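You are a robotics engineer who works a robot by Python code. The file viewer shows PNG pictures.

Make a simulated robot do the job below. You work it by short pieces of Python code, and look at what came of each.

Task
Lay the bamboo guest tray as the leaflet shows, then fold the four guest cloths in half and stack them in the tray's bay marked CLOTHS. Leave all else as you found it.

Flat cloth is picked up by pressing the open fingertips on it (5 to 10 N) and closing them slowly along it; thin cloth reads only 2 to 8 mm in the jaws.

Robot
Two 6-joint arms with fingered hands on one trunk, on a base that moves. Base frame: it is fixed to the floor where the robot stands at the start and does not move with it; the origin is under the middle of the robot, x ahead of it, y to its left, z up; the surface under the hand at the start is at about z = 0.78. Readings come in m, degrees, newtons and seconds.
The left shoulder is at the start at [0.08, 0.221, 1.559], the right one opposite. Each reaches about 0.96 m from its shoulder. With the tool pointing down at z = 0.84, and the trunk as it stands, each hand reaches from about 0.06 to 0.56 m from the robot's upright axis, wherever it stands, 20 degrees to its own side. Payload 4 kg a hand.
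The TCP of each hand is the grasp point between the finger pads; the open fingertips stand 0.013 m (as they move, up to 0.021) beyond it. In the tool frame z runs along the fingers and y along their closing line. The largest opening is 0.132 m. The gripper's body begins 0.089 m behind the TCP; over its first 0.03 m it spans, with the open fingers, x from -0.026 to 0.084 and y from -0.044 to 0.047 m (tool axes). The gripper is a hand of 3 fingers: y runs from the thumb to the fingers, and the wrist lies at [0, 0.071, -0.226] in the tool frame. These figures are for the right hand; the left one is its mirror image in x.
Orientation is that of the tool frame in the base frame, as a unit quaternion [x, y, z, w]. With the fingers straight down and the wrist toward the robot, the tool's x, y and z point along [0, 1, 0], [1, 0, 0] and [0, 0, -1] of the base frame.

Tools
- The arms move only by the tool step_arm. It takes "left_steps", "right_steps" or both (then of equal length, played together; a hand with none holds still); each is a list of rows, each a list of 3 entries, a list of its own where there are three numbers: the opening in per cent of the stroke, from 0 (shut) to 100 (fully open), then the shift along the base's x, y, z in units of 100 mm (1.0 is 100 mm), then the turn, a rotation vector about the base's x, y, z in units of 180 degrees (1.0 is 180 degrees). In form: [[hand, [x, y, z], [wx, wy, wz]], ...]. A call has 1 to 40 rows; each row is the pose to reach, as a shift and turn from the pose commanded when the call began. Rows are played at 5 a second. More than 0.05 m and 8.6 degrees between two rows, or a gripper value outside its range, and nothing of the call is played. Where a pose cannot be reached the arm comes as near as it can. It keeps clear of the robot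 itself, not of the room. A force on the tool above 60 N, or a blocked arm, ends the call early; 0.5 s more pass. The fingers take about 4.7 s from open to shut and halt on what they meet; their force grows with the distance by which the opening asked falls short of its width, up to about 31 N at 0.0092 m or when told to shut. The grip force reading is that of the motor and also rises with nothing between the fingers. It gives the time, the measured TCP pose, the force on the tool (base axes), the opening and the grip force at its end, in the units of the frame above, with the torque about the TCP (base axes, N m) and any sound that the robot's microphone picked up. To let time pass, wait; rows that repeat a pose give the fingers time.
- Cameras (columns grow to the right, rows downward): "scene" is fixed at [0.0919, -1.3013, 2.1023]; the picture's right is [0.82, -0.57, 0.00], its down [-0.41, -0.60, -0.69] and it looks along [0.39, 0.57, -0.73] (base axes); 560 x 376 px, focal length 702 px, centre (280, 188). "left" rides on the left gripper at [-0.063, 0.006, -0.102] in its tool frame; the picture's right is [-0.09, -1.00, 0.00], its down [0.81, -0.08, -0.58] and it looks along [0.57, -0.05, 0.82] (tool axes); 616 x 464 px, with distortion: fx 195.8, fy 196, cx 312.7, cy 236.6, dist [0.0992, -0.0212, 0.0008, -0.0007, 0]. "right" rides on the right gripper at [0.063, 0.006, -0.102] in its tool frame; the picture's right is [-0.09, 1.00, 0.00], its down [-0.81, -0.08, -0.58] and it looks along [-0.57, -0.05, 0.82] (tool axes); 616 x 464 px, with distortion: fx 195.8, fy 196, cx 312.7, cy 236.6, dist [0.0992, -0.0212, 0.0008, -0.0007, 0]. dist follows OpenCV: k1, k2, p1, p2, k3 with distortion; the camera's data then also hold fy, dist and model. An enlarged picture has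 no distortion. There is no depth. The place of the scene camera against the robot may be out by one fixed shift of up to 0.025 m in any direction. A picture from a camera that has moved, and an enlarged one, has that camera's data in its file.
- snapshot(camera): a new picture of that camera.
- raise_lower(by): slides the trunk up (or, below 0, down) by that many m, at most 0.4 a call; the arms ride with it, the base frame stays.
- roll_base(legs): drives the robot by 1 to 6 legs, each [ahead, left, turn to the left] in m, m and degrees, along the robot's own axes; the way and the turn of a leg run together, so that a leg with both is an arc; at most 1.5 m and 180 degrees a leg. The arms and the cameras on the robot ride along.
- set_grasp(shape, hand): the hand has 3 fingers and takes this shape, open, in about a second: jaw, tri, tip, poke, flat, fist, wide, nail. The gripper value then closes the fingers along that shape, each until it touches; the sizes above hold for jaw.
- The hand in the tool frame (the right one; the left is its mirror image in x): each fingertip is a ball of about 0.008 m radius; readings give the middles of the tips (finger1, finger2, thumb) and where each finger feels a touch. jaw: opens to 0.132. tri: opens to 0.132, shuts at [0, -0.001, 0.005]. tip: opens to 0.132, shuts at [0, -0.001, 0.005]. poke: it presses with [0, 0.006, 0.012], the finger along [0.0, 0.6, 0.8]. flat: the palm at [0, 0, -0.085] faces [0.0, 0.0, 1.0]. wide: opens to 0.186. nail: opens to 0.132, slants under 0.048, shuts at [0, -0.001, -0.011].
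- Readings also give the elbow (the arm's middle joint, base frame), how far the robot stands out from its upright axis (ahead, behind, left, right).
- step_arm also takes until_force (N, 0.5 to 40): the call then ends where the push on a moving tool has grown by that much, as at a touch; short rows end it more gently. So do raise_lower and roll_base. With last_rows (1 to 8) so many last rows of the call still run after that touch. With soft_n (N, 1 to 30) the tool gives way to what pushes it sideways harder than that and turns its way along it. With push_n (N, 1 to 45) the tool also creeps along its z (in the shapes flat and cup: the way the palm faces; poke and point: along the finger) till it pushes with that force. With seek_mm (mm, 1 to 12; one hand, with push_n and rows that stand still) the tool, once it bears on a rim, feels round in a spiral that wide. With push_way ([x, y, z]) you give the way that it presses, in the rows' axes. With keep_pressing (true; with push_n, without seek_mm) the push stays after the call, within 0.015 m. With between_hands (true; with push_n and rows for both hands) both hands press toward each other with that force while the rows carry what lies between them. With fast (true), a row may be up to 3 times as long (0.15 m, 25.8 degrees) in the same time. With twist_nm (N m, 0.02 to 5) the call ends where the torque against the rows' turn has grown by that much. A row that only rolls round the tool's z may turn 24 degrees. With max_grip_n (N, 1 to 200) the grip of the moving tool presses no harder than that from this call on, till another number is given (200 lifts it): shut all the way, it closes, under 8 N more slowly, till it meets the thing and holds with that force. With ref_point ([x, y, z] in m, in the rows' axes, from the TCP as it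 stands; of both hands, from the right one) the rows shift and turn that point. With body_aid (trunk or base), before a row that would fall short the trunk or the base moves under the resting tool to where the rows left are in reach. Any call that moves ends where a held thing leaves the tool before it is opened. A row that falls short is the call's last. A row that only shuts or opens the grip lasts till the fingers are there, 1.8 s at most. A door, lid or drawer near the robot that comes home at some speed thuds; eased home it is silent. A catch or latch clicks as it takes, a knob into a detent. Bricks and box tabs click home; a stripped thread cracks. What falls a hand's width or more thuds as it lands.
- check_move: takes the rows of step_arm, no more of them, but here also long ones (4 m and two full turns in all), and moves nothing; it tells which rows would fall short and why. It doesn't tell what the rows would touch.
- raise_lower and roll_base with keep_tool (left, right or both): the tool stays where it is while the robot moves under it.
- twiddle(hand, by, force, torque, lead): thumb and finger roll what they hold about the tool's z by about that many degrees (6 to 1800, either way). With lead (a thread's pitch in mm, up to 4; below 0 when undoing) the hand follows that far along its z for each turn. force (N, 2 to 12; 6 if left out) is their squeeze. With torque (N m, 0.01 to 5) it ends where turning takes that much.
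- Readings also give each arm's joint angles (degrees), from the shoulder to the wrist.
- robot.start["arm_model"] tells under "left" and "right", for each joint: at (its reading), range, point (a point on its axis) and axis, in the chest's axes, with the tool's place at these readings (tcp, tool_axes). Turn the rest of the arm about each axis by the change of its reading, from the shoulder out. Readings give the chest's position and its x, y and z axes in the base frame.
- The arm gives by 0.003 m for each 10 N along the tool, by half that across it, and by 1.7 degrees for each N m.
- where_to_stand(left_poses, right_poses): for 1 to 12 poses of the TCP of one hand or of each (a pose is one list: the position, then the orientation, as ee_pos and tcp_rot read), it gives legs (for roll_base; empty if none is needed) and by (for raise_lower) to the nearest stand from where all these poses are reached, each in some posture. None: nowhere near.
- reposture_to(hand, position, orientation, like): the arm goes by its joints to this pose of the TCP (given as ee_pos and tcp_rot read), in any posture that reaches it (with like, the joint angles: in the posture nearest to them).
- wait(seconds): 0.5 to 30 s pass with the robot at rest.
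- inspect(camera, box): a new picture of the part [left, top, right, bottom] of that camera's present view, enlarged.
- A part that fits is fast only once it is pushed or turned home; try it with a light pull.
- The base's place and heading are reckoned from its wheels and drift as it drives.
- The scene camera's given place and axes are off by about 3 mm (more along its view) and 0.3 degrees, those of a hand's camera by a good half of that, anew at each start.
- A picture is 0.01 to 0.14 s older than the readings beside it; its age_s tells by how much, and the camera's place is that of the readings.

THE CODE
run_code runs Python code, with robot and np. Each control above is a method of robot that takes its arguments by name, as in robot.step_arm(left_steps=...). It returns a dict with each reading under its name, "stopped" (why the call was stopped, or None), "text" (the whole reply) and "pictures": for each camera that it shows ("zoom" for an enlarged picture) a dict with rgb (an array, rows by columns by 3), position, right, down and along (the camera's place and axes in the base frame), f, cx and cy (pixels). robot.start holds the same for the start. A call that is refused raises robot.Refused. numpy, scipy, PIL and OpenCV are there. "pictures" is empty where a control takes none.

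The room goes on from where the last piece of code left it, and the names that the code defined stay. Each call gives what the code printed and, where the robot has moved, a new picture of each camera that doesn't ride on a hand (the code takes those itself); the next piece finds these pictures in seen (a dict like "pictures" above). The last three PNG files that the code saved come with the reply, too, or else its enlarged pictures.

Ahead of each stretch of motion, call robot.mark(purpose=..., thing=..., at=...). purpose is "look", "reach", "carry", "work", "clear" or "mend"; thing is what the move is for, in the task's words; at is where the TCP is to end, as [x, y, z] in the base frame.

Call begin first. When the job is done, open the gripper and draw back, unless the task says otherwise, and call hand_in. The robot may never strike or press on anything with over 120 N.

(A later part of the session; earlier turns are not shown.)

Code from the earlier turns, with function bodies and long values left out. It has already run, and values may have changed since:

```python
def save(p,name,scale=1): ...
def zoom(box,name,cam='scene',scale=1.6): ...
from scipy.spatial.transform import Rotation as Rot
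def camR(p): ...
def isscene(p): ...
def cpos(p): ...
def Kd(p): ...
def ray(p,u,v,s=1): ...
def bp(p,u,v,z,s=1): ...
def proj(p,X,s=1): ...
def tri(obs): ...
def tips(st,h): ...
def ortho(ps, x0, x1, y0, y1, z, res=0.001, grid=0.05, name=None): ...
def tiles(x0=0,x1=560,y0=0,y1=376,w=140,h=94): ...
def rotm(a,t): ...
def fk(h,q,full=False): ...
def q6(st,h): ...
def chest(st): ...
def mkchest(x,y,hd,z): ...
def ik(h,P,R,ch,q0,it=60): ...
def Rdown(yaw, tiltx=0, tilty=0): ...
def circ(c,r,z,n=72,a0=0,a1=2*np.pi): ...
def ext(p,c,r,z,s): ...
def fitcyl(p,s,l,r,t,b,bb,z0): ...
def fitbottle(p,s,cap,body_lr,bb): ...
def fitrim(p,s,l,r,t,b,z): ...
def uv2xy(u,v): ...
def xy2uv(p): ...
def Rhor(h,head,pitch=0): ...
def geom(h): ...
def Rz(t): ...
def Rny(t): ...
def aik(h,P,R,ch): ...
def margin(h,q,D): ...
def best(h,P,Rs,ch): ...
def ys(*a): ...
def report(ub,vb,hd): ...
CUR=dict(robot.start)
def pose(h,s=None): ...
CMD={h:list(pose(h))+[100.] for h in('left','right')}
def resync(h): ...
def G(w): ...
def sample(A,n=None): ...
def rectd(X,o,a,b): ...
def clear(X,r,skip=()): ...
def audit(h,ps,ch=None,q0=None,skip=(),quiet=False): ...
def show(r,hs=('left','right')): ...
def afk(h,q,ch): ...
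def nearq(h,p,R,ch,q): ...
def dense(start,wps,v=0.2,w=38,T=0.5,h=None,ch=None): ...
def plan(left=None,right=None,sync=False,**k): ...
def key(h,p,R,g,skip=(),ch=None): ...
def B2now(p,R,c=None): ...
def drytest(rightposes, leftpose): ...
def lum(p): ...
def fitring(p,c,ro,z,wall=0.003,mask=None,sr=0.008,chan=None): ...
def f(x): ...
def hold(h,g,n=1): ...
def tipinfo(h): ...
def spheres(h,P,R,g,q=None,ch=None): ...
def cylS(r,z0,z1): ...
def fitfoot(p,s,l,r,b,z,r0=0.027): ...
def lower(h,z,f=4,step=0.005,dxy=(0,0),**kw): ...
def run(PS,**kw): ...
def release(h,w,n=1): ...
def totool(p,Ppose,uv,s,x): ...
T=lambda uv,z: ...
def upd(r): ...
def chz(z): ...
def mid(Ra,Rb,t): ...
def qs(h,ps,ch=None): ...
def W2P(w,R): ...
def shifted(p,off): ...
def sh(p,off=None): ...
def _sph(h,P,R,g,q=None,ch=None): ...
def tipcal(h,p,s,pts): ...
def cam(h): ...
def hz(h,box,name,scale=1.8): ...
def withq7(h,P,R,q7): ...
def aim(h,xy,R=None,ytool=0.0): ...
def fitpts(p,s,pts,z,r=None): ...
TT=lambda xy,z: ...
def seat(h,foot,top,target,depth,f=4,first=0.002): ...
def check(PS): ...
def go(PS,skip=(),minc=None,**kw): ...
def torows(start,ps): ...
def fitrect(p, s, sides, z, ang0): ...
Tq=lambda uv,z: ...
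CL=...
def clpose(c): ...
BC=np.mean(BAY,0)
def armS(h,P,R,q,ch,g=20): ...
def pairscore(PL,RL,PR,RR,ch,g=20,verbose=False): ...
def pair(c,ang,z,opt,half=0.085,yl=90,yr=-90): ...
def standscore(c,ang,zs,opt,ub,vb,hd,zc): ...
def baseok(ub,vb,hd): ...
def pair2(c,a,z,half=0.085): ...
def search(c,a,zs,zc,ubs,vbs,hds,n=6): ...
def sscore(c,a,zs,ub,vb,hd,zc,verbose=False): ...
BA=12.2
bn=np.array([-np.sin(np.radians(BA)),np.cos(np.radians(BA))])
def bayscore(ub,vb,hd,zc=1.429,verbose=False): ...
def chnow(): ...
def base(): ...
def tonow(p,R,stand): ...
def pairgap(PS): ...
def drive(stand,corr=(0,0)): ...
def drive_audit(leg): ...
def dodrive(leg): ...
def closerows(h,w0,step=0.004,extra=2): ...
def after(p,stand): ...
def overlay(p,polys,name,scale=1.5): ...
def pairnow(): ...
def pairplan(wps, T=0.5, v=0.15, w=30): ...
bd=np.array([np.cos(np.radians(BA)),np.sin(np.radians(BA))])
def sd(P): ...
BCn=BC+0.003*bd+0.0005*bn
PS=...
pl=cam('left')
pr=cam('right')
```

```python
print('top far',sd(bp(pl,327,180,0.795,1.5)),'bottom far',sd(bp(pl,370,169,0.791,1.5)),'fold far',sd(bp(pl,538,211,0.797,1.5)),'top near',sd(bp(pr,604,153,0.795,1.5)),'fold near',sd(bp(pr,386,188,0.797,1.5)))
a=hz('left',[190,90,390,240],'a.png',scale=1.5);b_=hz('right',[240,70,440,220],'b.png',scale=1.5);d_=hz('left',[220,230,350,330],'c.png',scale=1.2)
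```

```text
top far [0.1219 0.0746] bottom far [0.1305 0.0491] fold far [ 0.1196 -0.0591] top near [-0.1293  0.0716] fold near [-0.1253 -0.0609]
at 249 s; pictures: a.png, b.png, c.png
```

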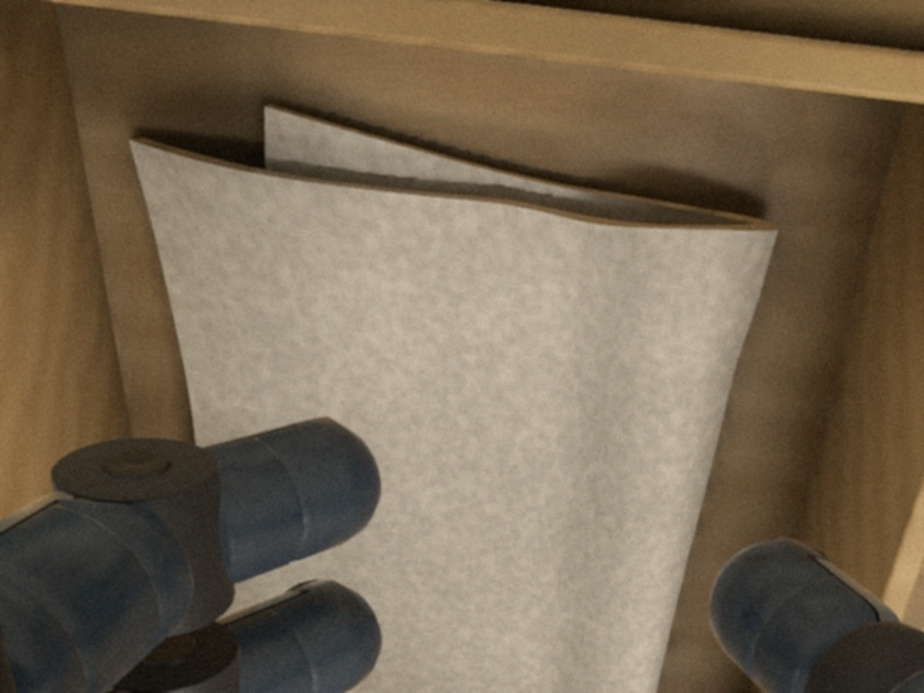

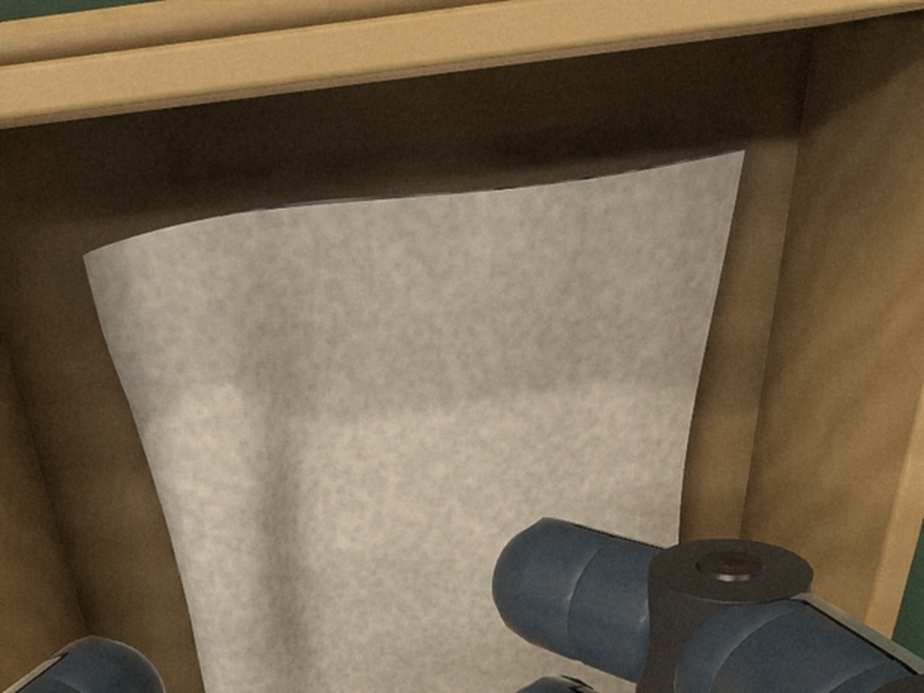

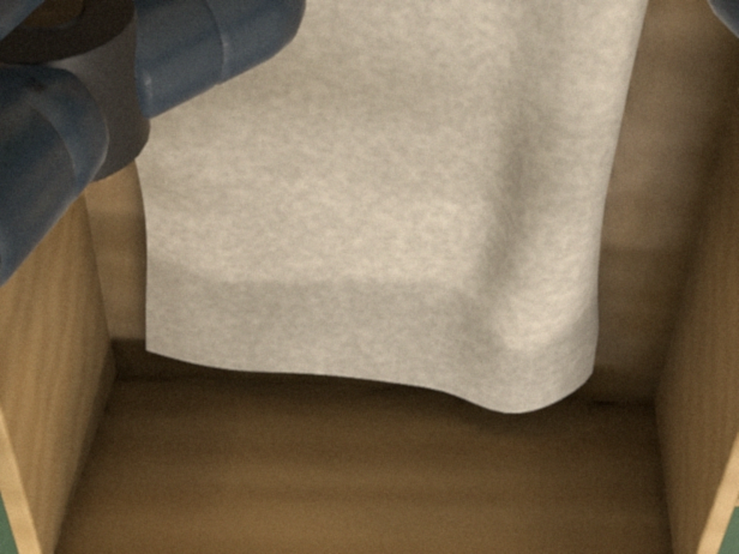

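```python
robot.mark(purpose='work',thing='white guest cloth',at=[float(x) for x in pair2(BCn-0.010*bn,BA,0.808)[2]])
PS=pairplan([dict(g=G(0.02),c=BCn+bn*0.012-0.004*bd,z=0.85,v=0.08),dict(z=0.812,v=0.06)],T=0.4)
r=go(PS,skip=('table',),minc=0.002)
g=CMD['left'][2]
r=run({h:hold(h,g,3) for h in('left','right')},push_n=2)
pl=cam('left');pr=cam('right');save(pl,'l.png',1.5);save(pr,'r.png',1.5)
```

```text
left 10 rows; margin 31 at 0 [ -3.  25.  76.  24. -69. 141.] jump 2 end [ -2.  21.  65.  28. -57. 133.] | near: {'bay': (14, 9)}
right 10 rows; margin 25 at 0 [ -33.   21.   82.  -38.  -90. -111.] jump 2 end [-36.  19.  69. -39. -80. -99.] | near: {'bay': (14, 9)}
check: every row is in reach
t 252.1 stopped: None
  left [ 0.7136 -0.2908  0.8124] err [-0.5 -0.5  0.1] aerr 0.2 F [-0.6, -0.6, 0.9] gap 0.0192 grip 0.1
  right [ 0.5475 -0.3261  0.8119] err [-1.1  0.   0.2] aerr 0.2 F [0.7, 0.2, 0.4] gap 0.0206 grip 0.0
   left joints allow a turn about the tool's z of: [80.0, -20.0] / right joints allow a turn about the tool's z of: [280.0, -60.0]
t 253.2 stopped: None
  left [ 0.7137 -0.2905  0.8117] err [-0.4 -0.2 -0.6] aerr 0.2 F [-0.4, -0.7, 1.1] gap 0.0192 grip 0.0
  right [ 0.5475 -0.326   0.81  ] err [-1.1  0.1 -1.7] aerr 0.2 F [0.7, 0.0, 1.2] gap 0.0206 grip 0.0
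   left_mean force: [-0.41, -0.79, 1.02] / right_mean force: [0.51, -0.06, 0.56] / left joints allow a turn about the tool's z of: [80.0, -20.0] / right joints allow a turn about the tool's z of: [280.0, -60.0]
at 253 s; pictures: scene, l.png, r.png
```

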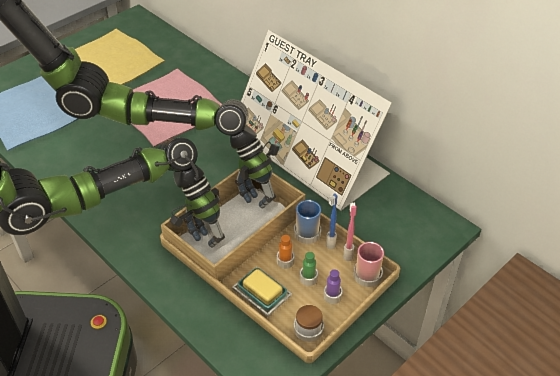

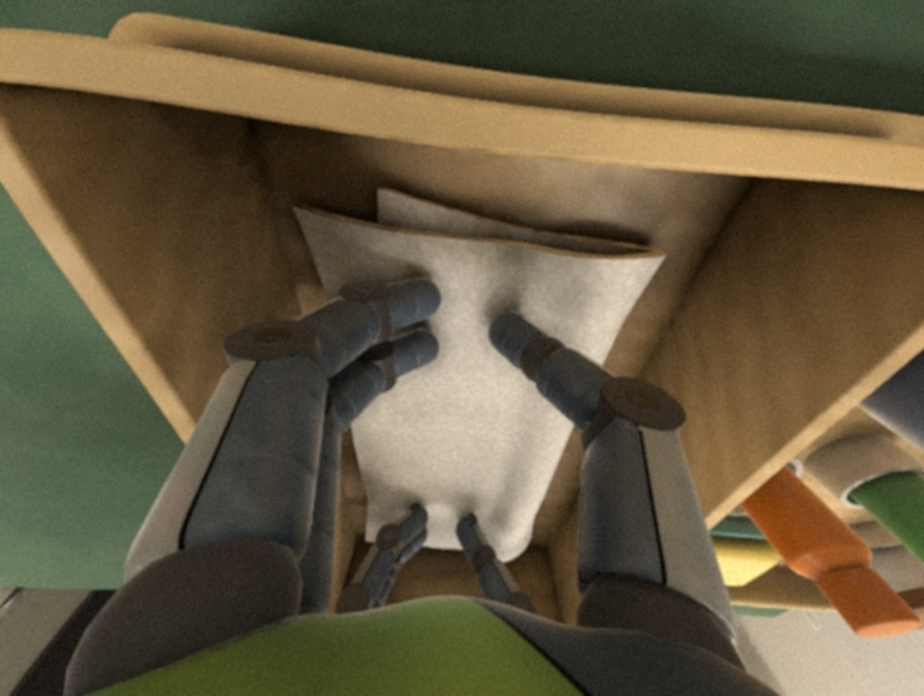

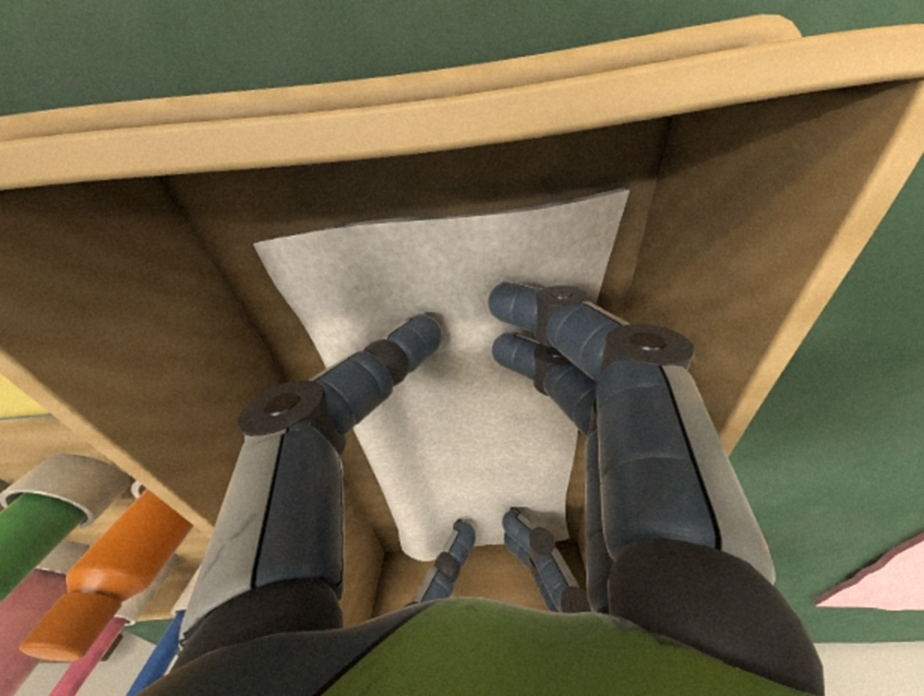

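```python
c0,a0,z0=pairnow()
PS=pairplan([dict(c=c0-bn*0.011+0.003*bd,v=0.02)],T=0.2)
r=run(PS)
pl=cam('left');pr=cam('right');save(pl,'l.png',1.5);save(pr,'r.png',1.5)
```

```text
t 254.4 stopped: None
  left [ 0.7181 -0.2997  0.8121] err [-0.9  0.9  0.4] aerr 0.1 F [-0.9, 0.3, 0.2] gap 0.0196 grip 0.1
  right [ 0.5535 -0.3355  0.81  ] err [ 0.7  0.6 -0. ] aerr 0.0 F [-0.4, 1.1, 1.3] gap 0.0198 grip 0.0
   left joints allow a turn about the tool's z of: [70.0, -20.0] / right joints allow a turn about the tool's z of: [280.0, -60.0]
at 254 s; pictures: scene, l.png, r.png
```

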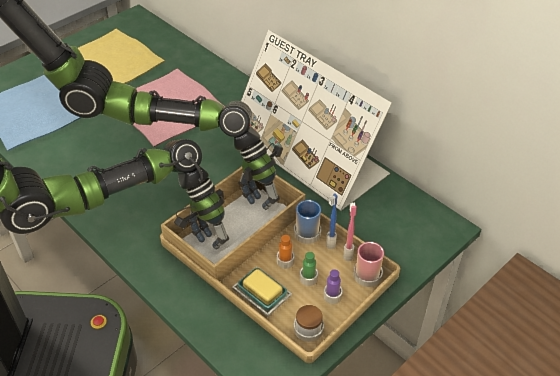

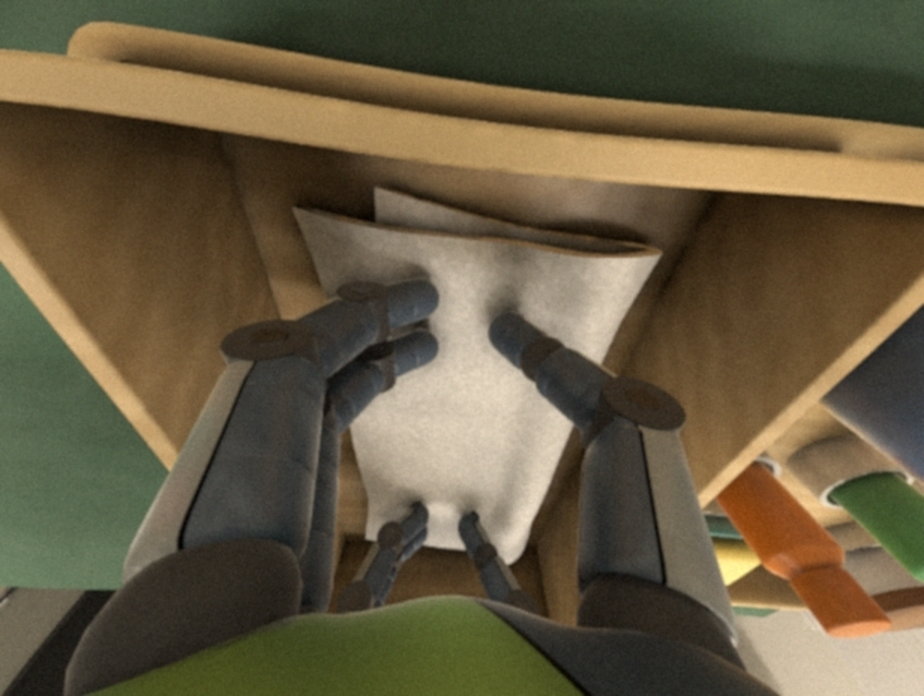

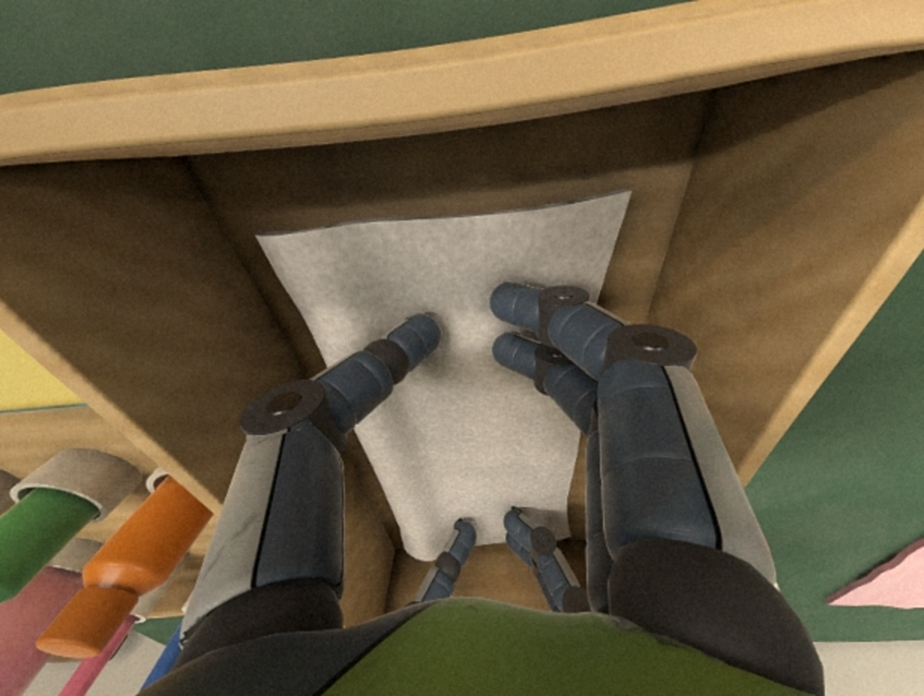

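```python
print('top far',sd(bp(pl,293,207,0.795,1.5)),'bottom far',sd(bp(pl,374,187,0.791,1.5)),'fold far',sd(bp(pl,661,252,0.797,1.5)),'top near',sd(bp(pr,631,191,0.795,1.5)),'fold near',sd(bp(pr,256,235,0.797,1.5)))
print('edge L',[sd(bp(pl,u,v,0.795,1.5)) for u,v in((310,255),(326,295),(350,432),(360,480),(367,540))])
print('edge R',[sd(bp(pr,u,v,0.795,1.5)) for u,v in((617,245),(603,297),(583,440),(573,480),(568,538))])
# hand tilt study: fingertip ball centre at s_t, tilt to the left
def tiltpose(h,s_tip,z_tip,w,tilt,along):
    R=Rot.from_rotvec(-np.r_[bd,0]*np.radians(tilt)).as_matrix()@Rdown(BA+90)
    tipc=np.array([0,w/2+0.008,0.005])
    return np.r_[BC+along*bd+s_tip*bn,z_tip]-R@tipc,R
for tilt in (10,13):
  for w,st in((0.11,0.071),(0.10,0.071),(0.09,0.045),(0.08,0.045)):
    L_=tiltpose('left',st,0.796,w,tilt,0.08);R_=tiltpose('right',st,0.796,w,tilt,-0.08)
    th=L_[0]+L_[1]@np.array([0,-w/2-0.009,0.004])
    cl=[]
    for h,(P,R) in(('left',L_),('right',R_)):
        q=aik(h,P,R,chnow())[0][0];cl.append({k:round(v*1000) for k,v in clear(*spheres(h,P,R,G(w),q,chnow()),('table',)).items() if v<0.03})
    print(tilt,w,st,'z axis',np.round(L_[1][:,2]@np.r_[bn,0],2),'thumb',sd(th),round(th[2],3),cl,pairscore(*L_,*R_,chnow(),g=G(w),verbose=True))
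```

```text
top far [0.1236 0.0674] bottom far [0.1327 0.0399] fold far [ 0.1218 -0.0685] top near [-0.1249  0.0628] fold near [-0.1233 -0.0691]
edge L [array([0.1074, 0.0655]), array([0.0911, 0.0627]), array([0.0041, 0.0639]), array([-0.0439,  0.0627]), array([-0.1266,  0.0645])]
edge R [array([-0.1075,  0.0619]), array([-0.0867,  0.0606]), array([0.0059, 0.0635]), array([0.0462, 0.0613]), array([0.1249, 0.0642])]
[  0.  17.  70.  39. -51. 124.] [-40.  19.  66. -50. -79. -93.] joint margin 36 arm gap 18
10 0.11 0.071 z axis -0.17 thumb [ 0.08   -0.0539] 0.819 [{'bay': -3}, {'bay': -3}] 18.24212915381801
[  0.  16.  70.  39. -52. 124.] [-41.  19.  66. -50. -80. -92.] joint margin 35 arm gap 17
10 0.1 0.071 z axis -0.17 thumb [ 0.08  -0.044] 0.817 [{'bay': -8}, {'bay': -8}] 17.4985686867391
[ -1.  19.  66.  39. -50. 124.] [-38.  20.  65. -50. -78. -93.] joint margin 37 arm gap 21
10 0.09 0.045 z axis -0.17 thumb [ 0.08   -0.0602] 0.816 [{'bay': 12}, {'bay': 12}] 20.86578477966612
[ -1.  18.  67.  39. -50. 124.] [-39.  20.  65. -50. -78. -93.] joint margin 37 arm gap 20
10 0.08 0.045 z axis -0.17 thumb [ 0.08   -0.0504] 0.814 [{'bay': 10}, {'bay': 9}] 20.147237378219483
[  1.  15.  71.  43. -50. 121.] [-41.  19.  66. -53. -80. -91.] joint margin 35 arm gap 16
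13 0.11 0.071 z axis -0.22 thumb [ 0.08   -0.0525] 0.826 [{'bay': -6}, {'bay': -6}] 16.481024554437187
[  1.  15.  72.  43. -51. 121.] [-42.  19.  66. -53. -80. -90.] joint margin 35 arm gap 16
13 0.1 0.071 z axis -0.22 thumb [ 0.08   -0.0428] 0.823 [{'bay': -11}, {'bay': -11}] 15.7378030107517
[ -0.  18.  68.  43. -49. 121.] [-39.  20.  65. -53. -78. -91.] joint margin 37 arm gap 19
13 0.09 0.045 z axis -0.22 thumb [ 0.08  -0.059] 0.821 [{'bay': 11}, {'bay': 10}] 19.215658302186885
[  0.  17.  68.  43. -49. 121.] [-40.  19.  65. -53. -79. -91.] joint margin 36 arm gap 19
13 0.08 0.045 z axis -0.22 thumb [ 0.08   -0.0493] 0.819 [{'bay': 7}, {'bay': 7}] 18.501471798241063
at 254 s; pictures: none, as the robot has not moved
```

```python
W={}
for h,al,st in(('left',0.078,0.0655),('right',-0.088,0.0635)):
    P1,R1=tiltpose(h,st,0.818,0.11,12,al);P2,_=tiltpose(h,st,0.804,0.11,12,al)
    W[h]=[dict(p=CMD[h][0]+[0,0,0.015],v=0.04),dict(p=P1,R=R1,g=G(0.11),t=3.2),dict(p=P2,v=0.03)]
PS=plan(left=W['left'],right=W['right'],sync=True,T=0.3)
print(pairgap(PS))
robot.mark(purpose='reach',thing='white guest cloth',at=[float(x) for x in P2])
r=go(PS,skip=('table',),minc=0.0)
pl=cam('left');pr=cam('right');save(pl,'l.png',1.5);save(pr,'r.png',1.5);print(CUR['left_fingertips'],CUR['right_fingertips'])
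```

```text
[32. 31. 31. 31. 30. 29. 29. 28. 28. 27. 27. 26. 26. 25. 25. 25. 24. 24. 23. 23. 24. 24.]
left 22 rows; margin 35 at 0 [ -3.  23.  63.  28. -56. 133.] jump 2 end [  0.  16.  72.  41. -51. 124.] | near: {'bay': (1, 21)}
right 22 rows; margin 33 at 17 [-40.  17.  72. -51. -82. -96.] jump 1 end [-40.  18.  69. -52. -80. -94.] | near: {'bay': (3, 21)}
check: every row is in reach
t 259.2 stopped: None
  left [ 0.7102 -0.2984  0.8223] err [-0.   0.5  0.3] aerr 0.3 F [-0.2, -1.5, 0.4] gap 0.11 grip 0.1
  right [ 0.5491 -0.3358  0.8225] err [0.7 0.2 0.5] aerr 0.3 F [0.1, -0.3, 0.0] gap 0.1104 grip 0.1
   left joints allow a turn about the tool's z of: [190.0, -30.0] / right joints allow a turn about the tool's z of: [80.0, -60.0]
[[-0.0122, 0.0632, 0.0056], [0.0117, 0.0625, 0.0053], [0.0002, -0.0643, 0.0039]] [[0.0119, 0.0631, 0.0051], [-0.0117, 0.0624, 0.006], [0.0003, -0.064, 0.0045]]
at 259 s; pictures: scene, l.png, r.png
```

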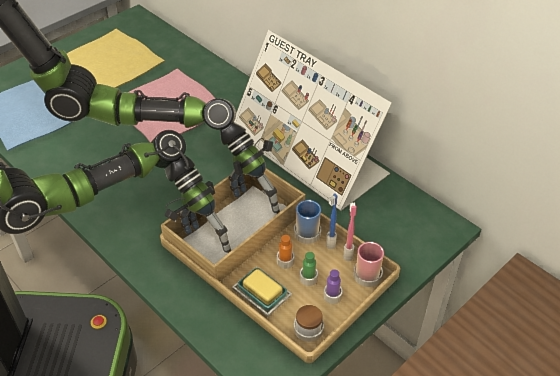

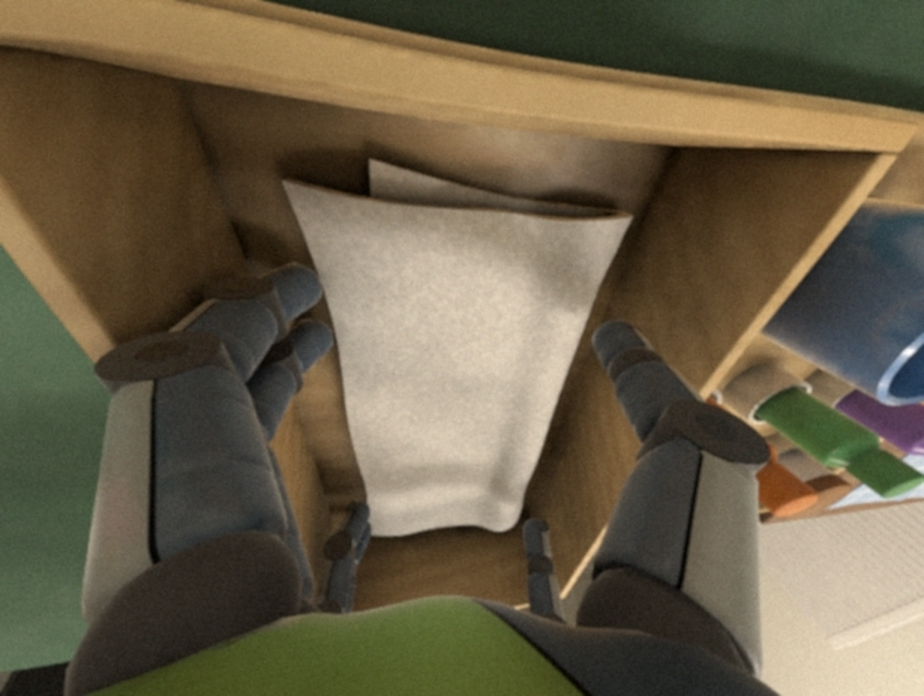

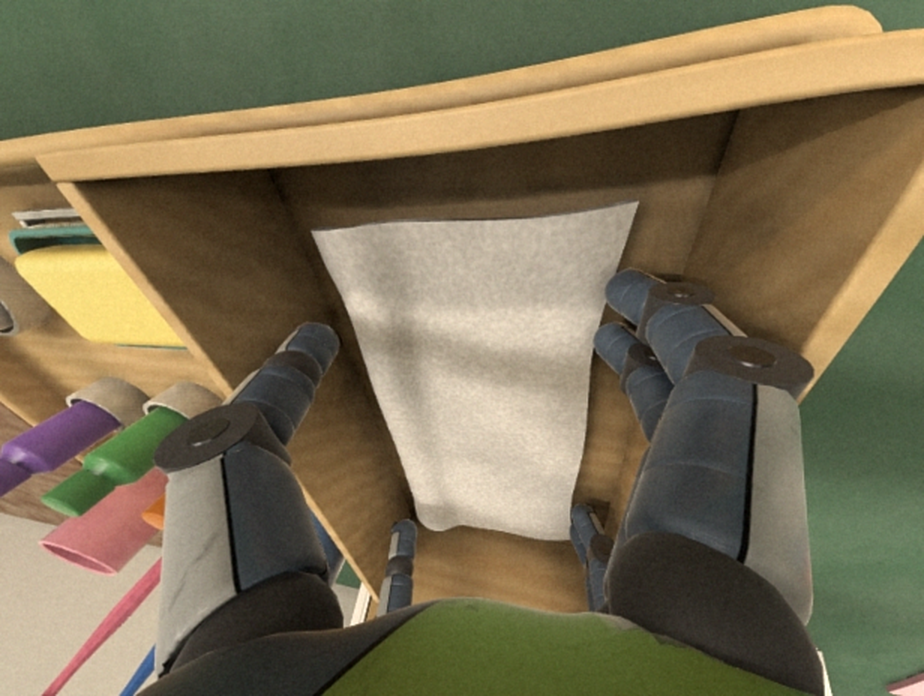

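```python
for o in ([(pl,282,179,1.5),(pr,568,540,1.5)],[(pr,639,201,1.5),(pl,368,535,1.5)]):
    X,e=tri(o);print(sd(X),X[2].round(4),np.round(e,4))
print('top far',sd(bp(pl,282,179,0.797,1.5)),'bottom far',sd(bp(pl,369,158,0.792,1.5)),'fold far',sd(bp(pl,632,215,0.797,1.5)),'top near',sd(bp(pr,639,201,0.797,1.5)),'fold near',sd(bp(pr,311,230,0.797,1.5)))
a=hz('left',[150,90,330,260],'a.png',scale=1.3);b_=hz('right',[340,110,480,260],'b.png',scale=1.3);c_=hz('right',[345,315,425,385],'c.png',scale=1.3)
```

```text
[0.1247 0.0635] 0.7941 [0.0026 0.0026]
[-0.1257  0.0627] 0.7925 [0.0002 0.0002]
top far [0.1251 0.0655] bottom far [0.1334 0.0385] fold far [ 0.1219 -0.0688] top near [-0.1265  0.0614] fold near [-0.123  -0.0701]
at 259 s; pictures: a.png, b.png, c.png
```

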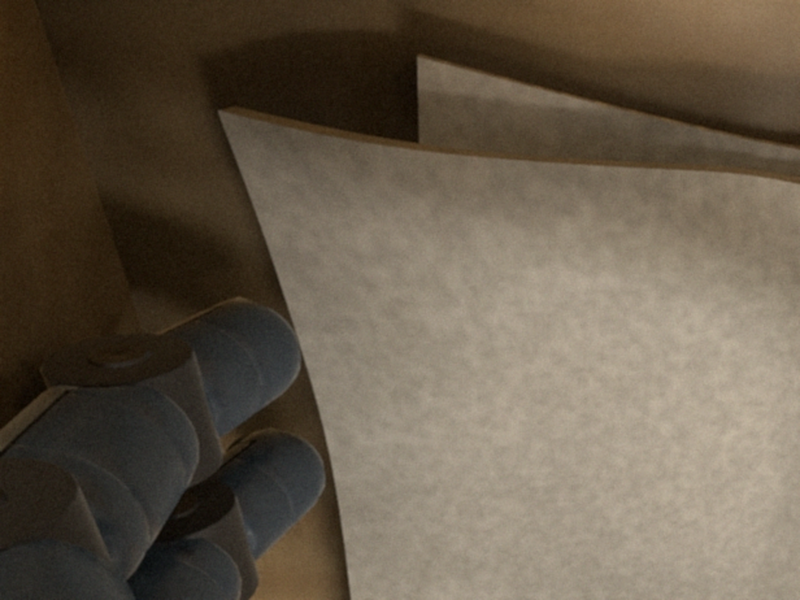

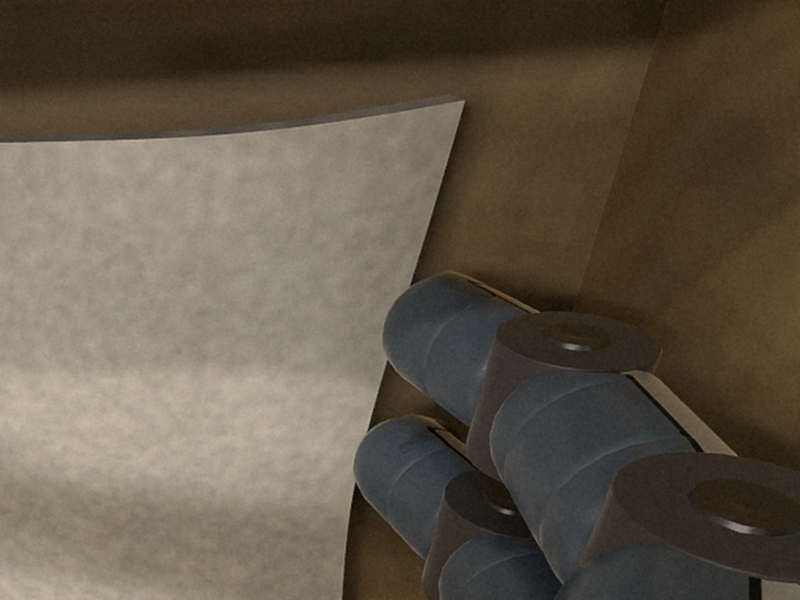

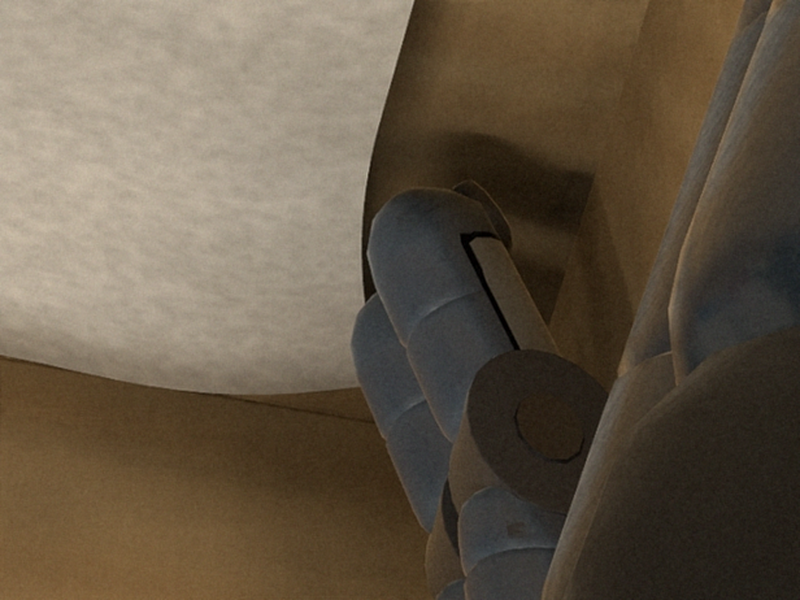

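```python
robot.mark(purpose='work',thing='white guest cloth',at=[float(x) for x in tiltpose('right',0.04,0.798,0.085,12,-0.084)[0]])
PS={h:[(CMD[h][0]-[0,0,0.002*(i+1)],CMD[h][1],CMD[h][2]) for i in range(2)]+[(CMD[h][0]-[0,0,0.004],CMD[h][1],CMD[h][2])]*3 for h in('left','right')}
r=run(PS,push_n=2)
def tipnow(h):
    P,R=pose(h);T_=np.array(CUR[h+'_fingertips']);X=P+T_@R.T;return [(sd(x),round(x[2],4)) for x in X]
print(tipnow('left'),tipnow('right'))
```

```text
t 260.7 stopped: None
  left [ 0.7104 -0.2993  0.8151] err [ 0.2 -0.4 -2.9] aerr 0.3 F [0.0, -1.6, 1.6] gap 0.11 grip 0.0
  right [ 0.5486 -0.336   0.8155] err [ 0.2 -0.  -2.5] aerr 0.2 F [-0.2, -0.9, 1.6] gap 0.1098 grip 0.1
   left_mean force: [-0.16, -1.29, 0.76] / right_mean force: [0.18, -0.68, 1.38] / left joints allow a turn about the tool's z of: [190.0, -30.0] / right joints allow a turn about the tool's z of: [280.0, -60.0]
[(array([0.0904, 0.0652]), np.float64(0.7967)), (array([0.0665, 0.0646]), np.float64(0.7971)), (array([ 0.0778, -0.0592]), np.float64(0.8244))] [(array([-0.0997,  0.0626]), np.float64(0.7977)), (array([-0.0758,  0.0636]), np.float64(0.7974)), (array([-0.088 , -0.0607]), np.float64(0.8244))]
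at 261 s; pictures: scene
```

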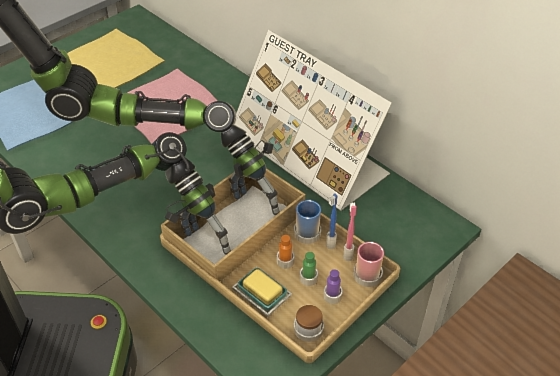

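```python
def tipslide(specs,n):
    PS={}
    for h,(s0,s1,z,w0,w1,al0,al1) in specs.items():
        PS[h]=[]
        for i in range(n):
            x=(i+1)/n;w=w0+(w1-w0)*x;P,R=tiltpose(h,s0+(s1-s0)*x,z,w,12,al0+(al1-al0)*x);PS[h].append((P,R,G(w)))
    return PS
PS=tipslide({'left':(0.065,0.052,0.797,0.11,0.098,0.078,0.080),'right':(0.063,0.051,0.7975,0.11,0.098,-0.088,-0.086)},4)
r=go(PS,skip=('table',),minc=-0.002)
print(tipnow('left'),tipnow('right'))
pl=cam('left');pr=cam('right');save(pl,'l.png',1.5);save(pr,'r.png',1.5)
```

```text
left 4 rows; margin 42 at 3 [ -0.  18.  68.  42. -49. 123.] jump 2 end [ -0.  18.  68.  42. -49. 123.] | near: {'bay': (3, 0)}
right 4 rows; margin 36 at 0 [-40.  18.  68. -52. -79. -93.] jump 1 end [-39.  18.  67. -52. -79. -93.] | near: {'bay': (4, 0)}
check: every row is in reach
t 262.1 stopped: None
  left [ 0.7137 -0.3063  0.8139] err [-0.1 -0.3  0.2] aerr 0.3 F [-0.2, -2.1, 2.4] gap 0.097 grip 0.1
  right [ 0.5514 -0.3428  0.8144] err [-0.3 -0.8  0.2] aerr 0.3 F [0.0, -0.5, 1.0] gap 0.0956 grip 0.0
   left_touch: [[-0.0134, 0.0591, 0.0135], -, -] / right_touch: [-, [-0.0118, 0.0574, 0.0143], -] / left joints allow a turn about the tool's z of: [200.0, -30.0] / right joints allow a turn about the tool's z of: [280.0, -60.0]
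[(array([0.0913, 0.05  ]), np.float64(0.7979)), (array([0.0679, 0.0557]), np.float64(0.7975)), (array([ 0.0798, -0.0597]), np.float64(0.8227))] [(array([-0.0992,  0.048 ]), np.float64(0.7979)), (array([-0.0742,  0.0482]), np.float64(0.7964)), (array([-0.0867, -0.0605]), np.float64(0.8223))]
at 262 s; pictures: scene, l.png, r.png
```

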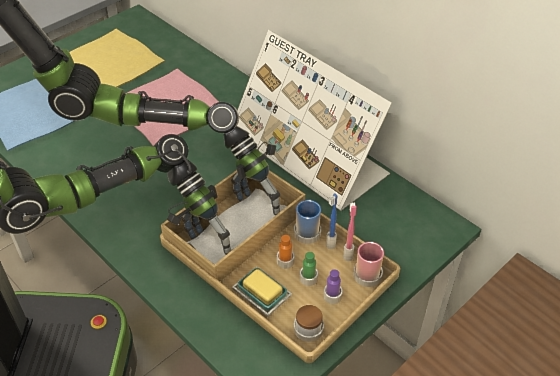

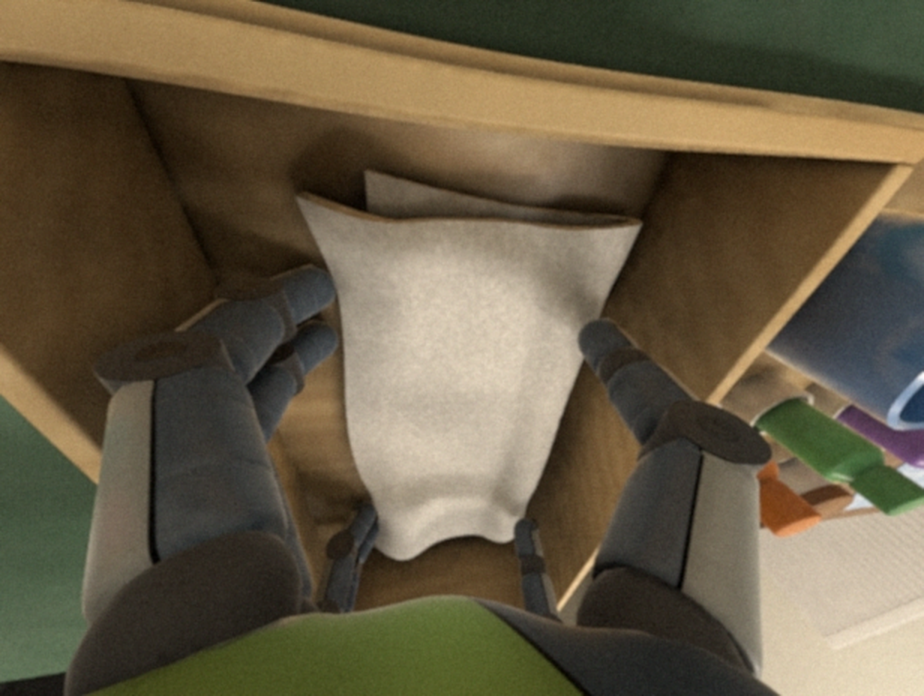

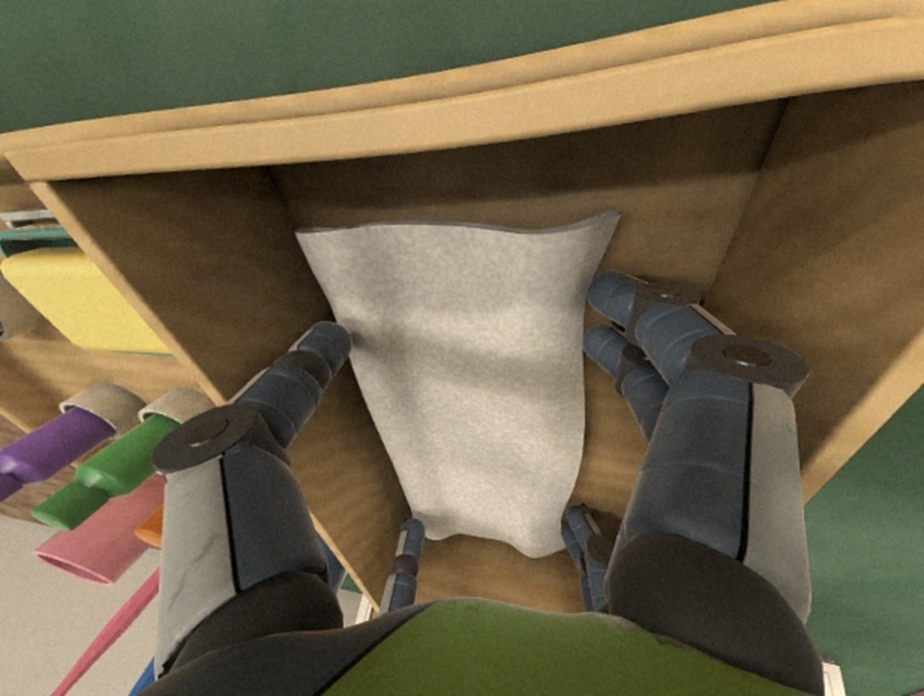

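```python
print('top far',sd(bp(pl,296,195,0.794,1.5)),'bottom far',sd(bp(pl,365,170,0.792,1.5)),'fold far',sd(bp(pl,641,221,0.797,1.5)),'top near',sd(bp(pr,620,214,0.794,1.5)),'fold near',sd(bp(pr,296,232,0.797,1.5)))
a=hz('left',[160,80,440,290],'a.png',scale=1.4);b_=hz('right',[250,300,420,400],'b.png',scale=1.3);c_=hz('left',[210,300,380,400],'c.png',scale=1.3)
```

```text
top far [0.1235 0.0533] bottom far [0.1323 0.0317] fold far [ 0.1229 -0.0753] top near [-0.1233  0.0482] fold near [-0.1231 -0.0778]
at 262 s; pictures: a.png, b.png, c.png
```

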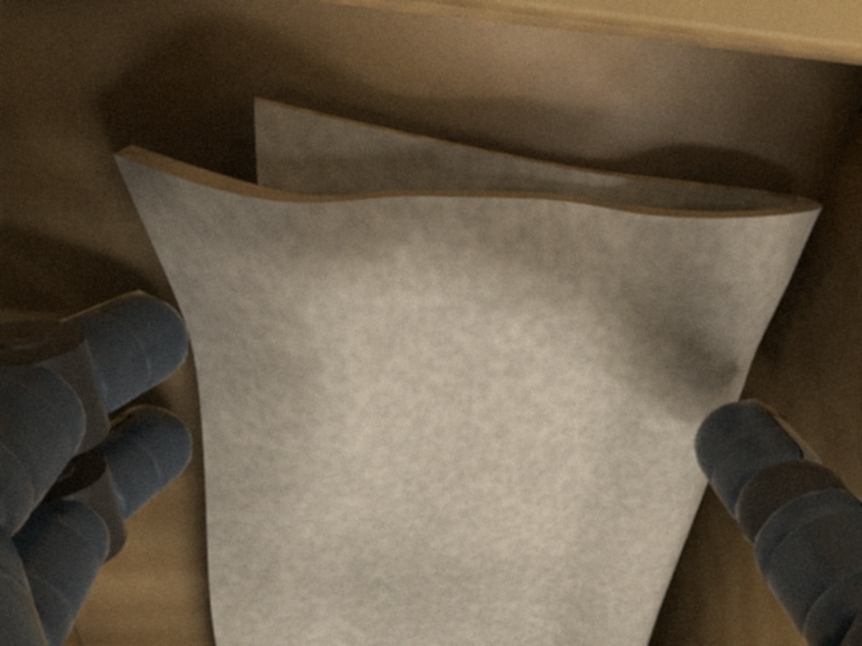

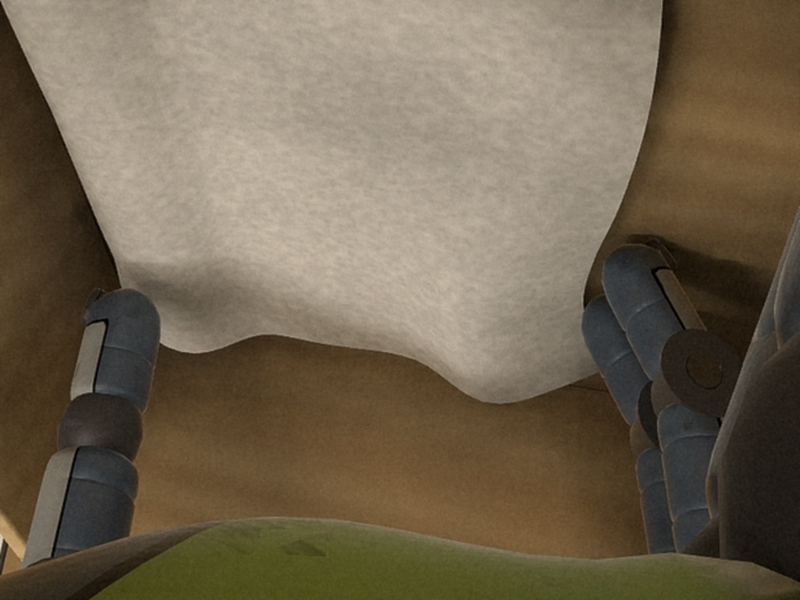

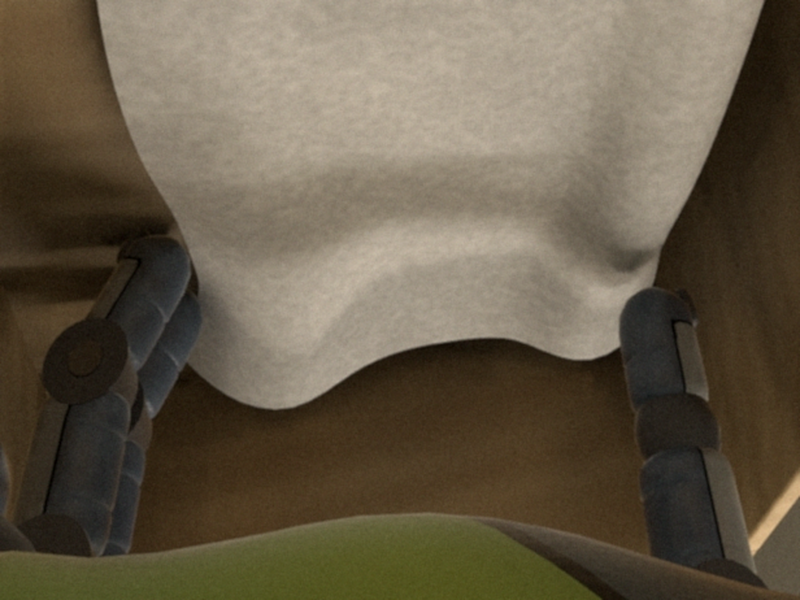

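```python
print(CL.keys())
CC={k:clpose(k) if False else None for k in CL}
cent={'pink':((0.717,0.186),6),'blue':((0.384,0.398),4.5),'yellow':((0.6675,0.4805),10.8)}
import time;t0=time.time()
best={}
for k,(c,a) in cent.items():
    c=np.array(c)+[-0.001,0.005]
    for aa in (a,a+90):
        res=[]
        for ub in np.arange(-0.1,0.26,0.05):
            for vb in np.arange(-0.35,0.75,0.075):
                for hd in range(-60,61,15):
                    if not baseok(ub,vb,hd): continue
                    d=Rz(-np.radians(hd))[:2,:2]@(c-uv2xy(ub,vb))
                    if not(0.25<np.linalg.norm(d)<0.72) or d[0]<0.15: continue
                    s=sscore(c,aa,(0.797,0.95),ub,vb,hd,1.429)
                    if s>8: res.append((round(float(np.hypot(ub-0.1,vb+0.04)+abs(hd+38)/200),2),round(float(s)),round(ub,3),round(vb,3),hd))
        res.sort();print(k,aa,len(res),[tuple(float(x) for x in r_) for r_ in res[:12]])
print(time.time()-t0)
```

```text
dict_keys(['yellow', 'pink', 'blue', 'white'])
pink 6 0 []
pink 96 8 [(0.43, 9.0, 0.15, -0.2, 15.0), (0.45, 12.0, 0.2, -0.2, 15.0), (0.48, 13.0, 0.25, -0.2, 15.0), (0.51, 9.0, 0.15, -0.2, 30.0), (0.53, 10.0, 0.2, -0.2, 30.0), (0.54, 11.0, 0.25, -0.275, 15.0), (0.58, 11.0, 0.15, -0.275, 30.0), (0.6, 18.0, 0.2, -0.275, 30.0)]
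blue 4.5 6 [(0.78, 8.0, 0.05, 0.7, -30.0), (0.78, 12.0, 0.05, 0.7, -45.0), (0.78, 13.0, 0.0, 0.7, -45.0), (0.79, 9.0, -0.05, 0.7, -45.0), (0.79, 9.0, 0.0, 0.7, -30.0), (0.8, 11.0, -0.05, 0.7, -30.0)]
blue 94.5 61 [(0.26, 9.0, 0.05, 0.1, -15.0), (0.27, 11.0, 0.05, 0.025, 0.0), (0.29, 16.0, 0.0, 0.1, -15.0), (0.31, 13.0, 0.0, 0.025, 0.0), (0.32, 11.0, 0.05, -0.05, 15.0), (0.33, 17.0, 0.1, 0.025, 15.0), (0.34, 13.0, 0.05, 0.1, 0.0), (0.35, 11.0, 0.0, 0.175, -15.0), (0.35, 14.0, 0.1, -0.05, 30.0), (0.35, 22.0, 0.05, 0.025, 15.0), (0.36, 19.0, 0.0, 0.1, 0.0), (0.37, 10.0, -0.05, 0.25, -30.0)]
yellow 10.8 0 []
yellow 100.8 4 [(0.42, 11.0, 0.15, 0.025, 30.0), (0.43, 12.0, 0.25, 0.025, 15.0), (0.46, 13.0, 0.2, 0.025, 30.0), (0.47, 8.0, 0.25, 0.1, 15.0)]
0.5674967765808105
at 262 s; pictures: none, as the robot has not moved
```

```python
def findstand(c,aa,ur,vr,hr,zs=(0.797,0.955),top=8):
    res=[]
    for ub in ur:
        for vb in vr:
            for hd in hr:
                if not baseok(ub,vb,hd): continue
                s=sscore(c,aa,zs,ub,vb,hd,1.429)
                res.append((round(float(s),1),round(float(ub),3),round(float(vb),3),int(hd)))
    res.sort(reverse=True);print(res[:top]);return res
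cP=np.array(cent['pink'][0])+[-0.001,0.005];nP=np.array([np.cos(np.radians(6)),np.sin(np.radians(6))])
res=findstand(cP-0.015*nP,96,np.arange(0.125,0.26,0.025),np.arange(-0.3,-0.1,0.025),range(5,36,5),top=25)
```

```text
[(20.4, 0.2, -0.3, 35), (19.9, 0.25, -0.25, 15), (19.3, 0.225, -0.275, 25), (18.7, 0.25, -0.225, 10), (18.3, 0.175, -0.3, 35), (18.1, 0.2, -0.275, 30), (18.1, 0.2, -0.275, 25), (17.8, 0.2, -0.275, 35), (17.6, 0.25, -0.2, 5), (17.6, 0.175, -0.275, 30), (17.5, 0.225, -0.25, 20), (17.5, 0.2, -0.3, 30), (17.5, 0.175, -0.275, 35), (17.4, 0.225, -0.225, 10), (17.2, 0.25, -0.225, 5), (17.0, 0.25, -0.225, 15), (17.0, 0.225, -0.25, 15), (16.8, 0.2, -0.25, 20), (16.6, 0.225, -0.25, 25), (16.2, 0.225, -0.2, 5), (16.0, 0.225, -0.275, 20), (15.9, 0.225, -0.225, 15), (15.9, 0.2, -0.25, 25), (15.8, 0.25, -0.25, 10), (15.5, 0.25, -0.2, 10)]
at 262 s; pictures: none, as the robot has not moved
```

```python
ST=(0.225,-0.22,10);cPp=cP-0.015*nP
print(sscore(cPp,96,(0.797,0.955),*ST,1.429,True))
A_=pair2(cPp,96,0.925);LN=tonow(A_[0],A_[1],ST);RN=tonow(A_[2],A_[3],ST);print(LN[0],RN[0],sd(LN[0]),sd(RN[0]))
M_=pair2(BC+0.005*bn,BA+4,0.905)
W={'left':[dict(p=CMD['left'][0]+[0,0,0.02],v=0.04),dict(p=M_[0],R=M_[1],g=G(0.066),v=0.08,t=1.1),dict(p=LN[0],R=LN[1],g=G(0.05),t=1.0)],
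   'right':[dict(p=CMD['right'][0]+[0,0,0.02],v=0.04),dict(p=M_[2],R=M_[3],g=G(0.066),v=0.08,t=1.1),dict(p=RN[0],R=RN[1],g=G(0.05),t=1.0)]}
PS=plan(left=W['left'],right=W['right'],sync=True,T=0.4)
print(pairgap(PS))
robot.mark(purpose='clear',thing='white guest cloth',at=[float(x) for x in RN[0]])
r=go(PS,skip=('table',),minc=0.002)
pl=cam('left');pr=cam('right');save(pl,'l.png',1.5);save(pr,'r.png',1.5);c=zoom([140,110,330,290],'c.png',scale=1.2)
```

```text
[ 24.   1.  90.  21. -56. 146.] [ -51.   29.   50.  -38.  -60. -111.] joint margin 20 arm gap 43
[ 24.   4. 113.  18. -81. 155.] [ -51.   28.   79.  -32.  -83. -127.] joint margin 17 arm gap 45
16.850799454502578
[ 0.7311 -0.0345  0.925 ] [ 0.6184 -0.1618  0.925 ] [0.1543 0.259 ] [0.0173 0.1583]
[24. 24. 24. 24. 24. 26. 28. 30. 28. 26. 23. 21. 20. 19. 18. 18. 18.]
left 17 rows; margin 18 at 16 [ 23.   3. 110.  18. -76. 154.] jump 6 end [ 23.   3. 110.  18. -76. 154.] | near: {'bay': (8, 0)}
right 17 rows; margin 28 at 9 [ -35.   19.   84.  -38.  -87. -113.] jump 3 end [ -51.   27.   76.  -33.  -79. -125.] | near: {'bay': (9, 0)}
check: every row is in reach
t 266.4 stopped: None
  left [ 0.731  -0.0345  0.9242] err [-0.1  0.  -0.8] aerr 0.4 F [-0.2, -1.4, -0.1] gap 0.0508 grip 0.0
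  right [ 0.6189 -0.1624  0.9245] err [ 0.5 -0.6 -0.5] aerr 0.2 F [0.3, -0.1, -0.1] gap 0.0512 grip 0.0
   left joints allow a turn about the tool's z of: [70.0, -10.0] / right joints allow a turn about the tool's z of: [70.0, -40.0]
at 266 s; pictures: scene, l.png, r.png, c.png
```

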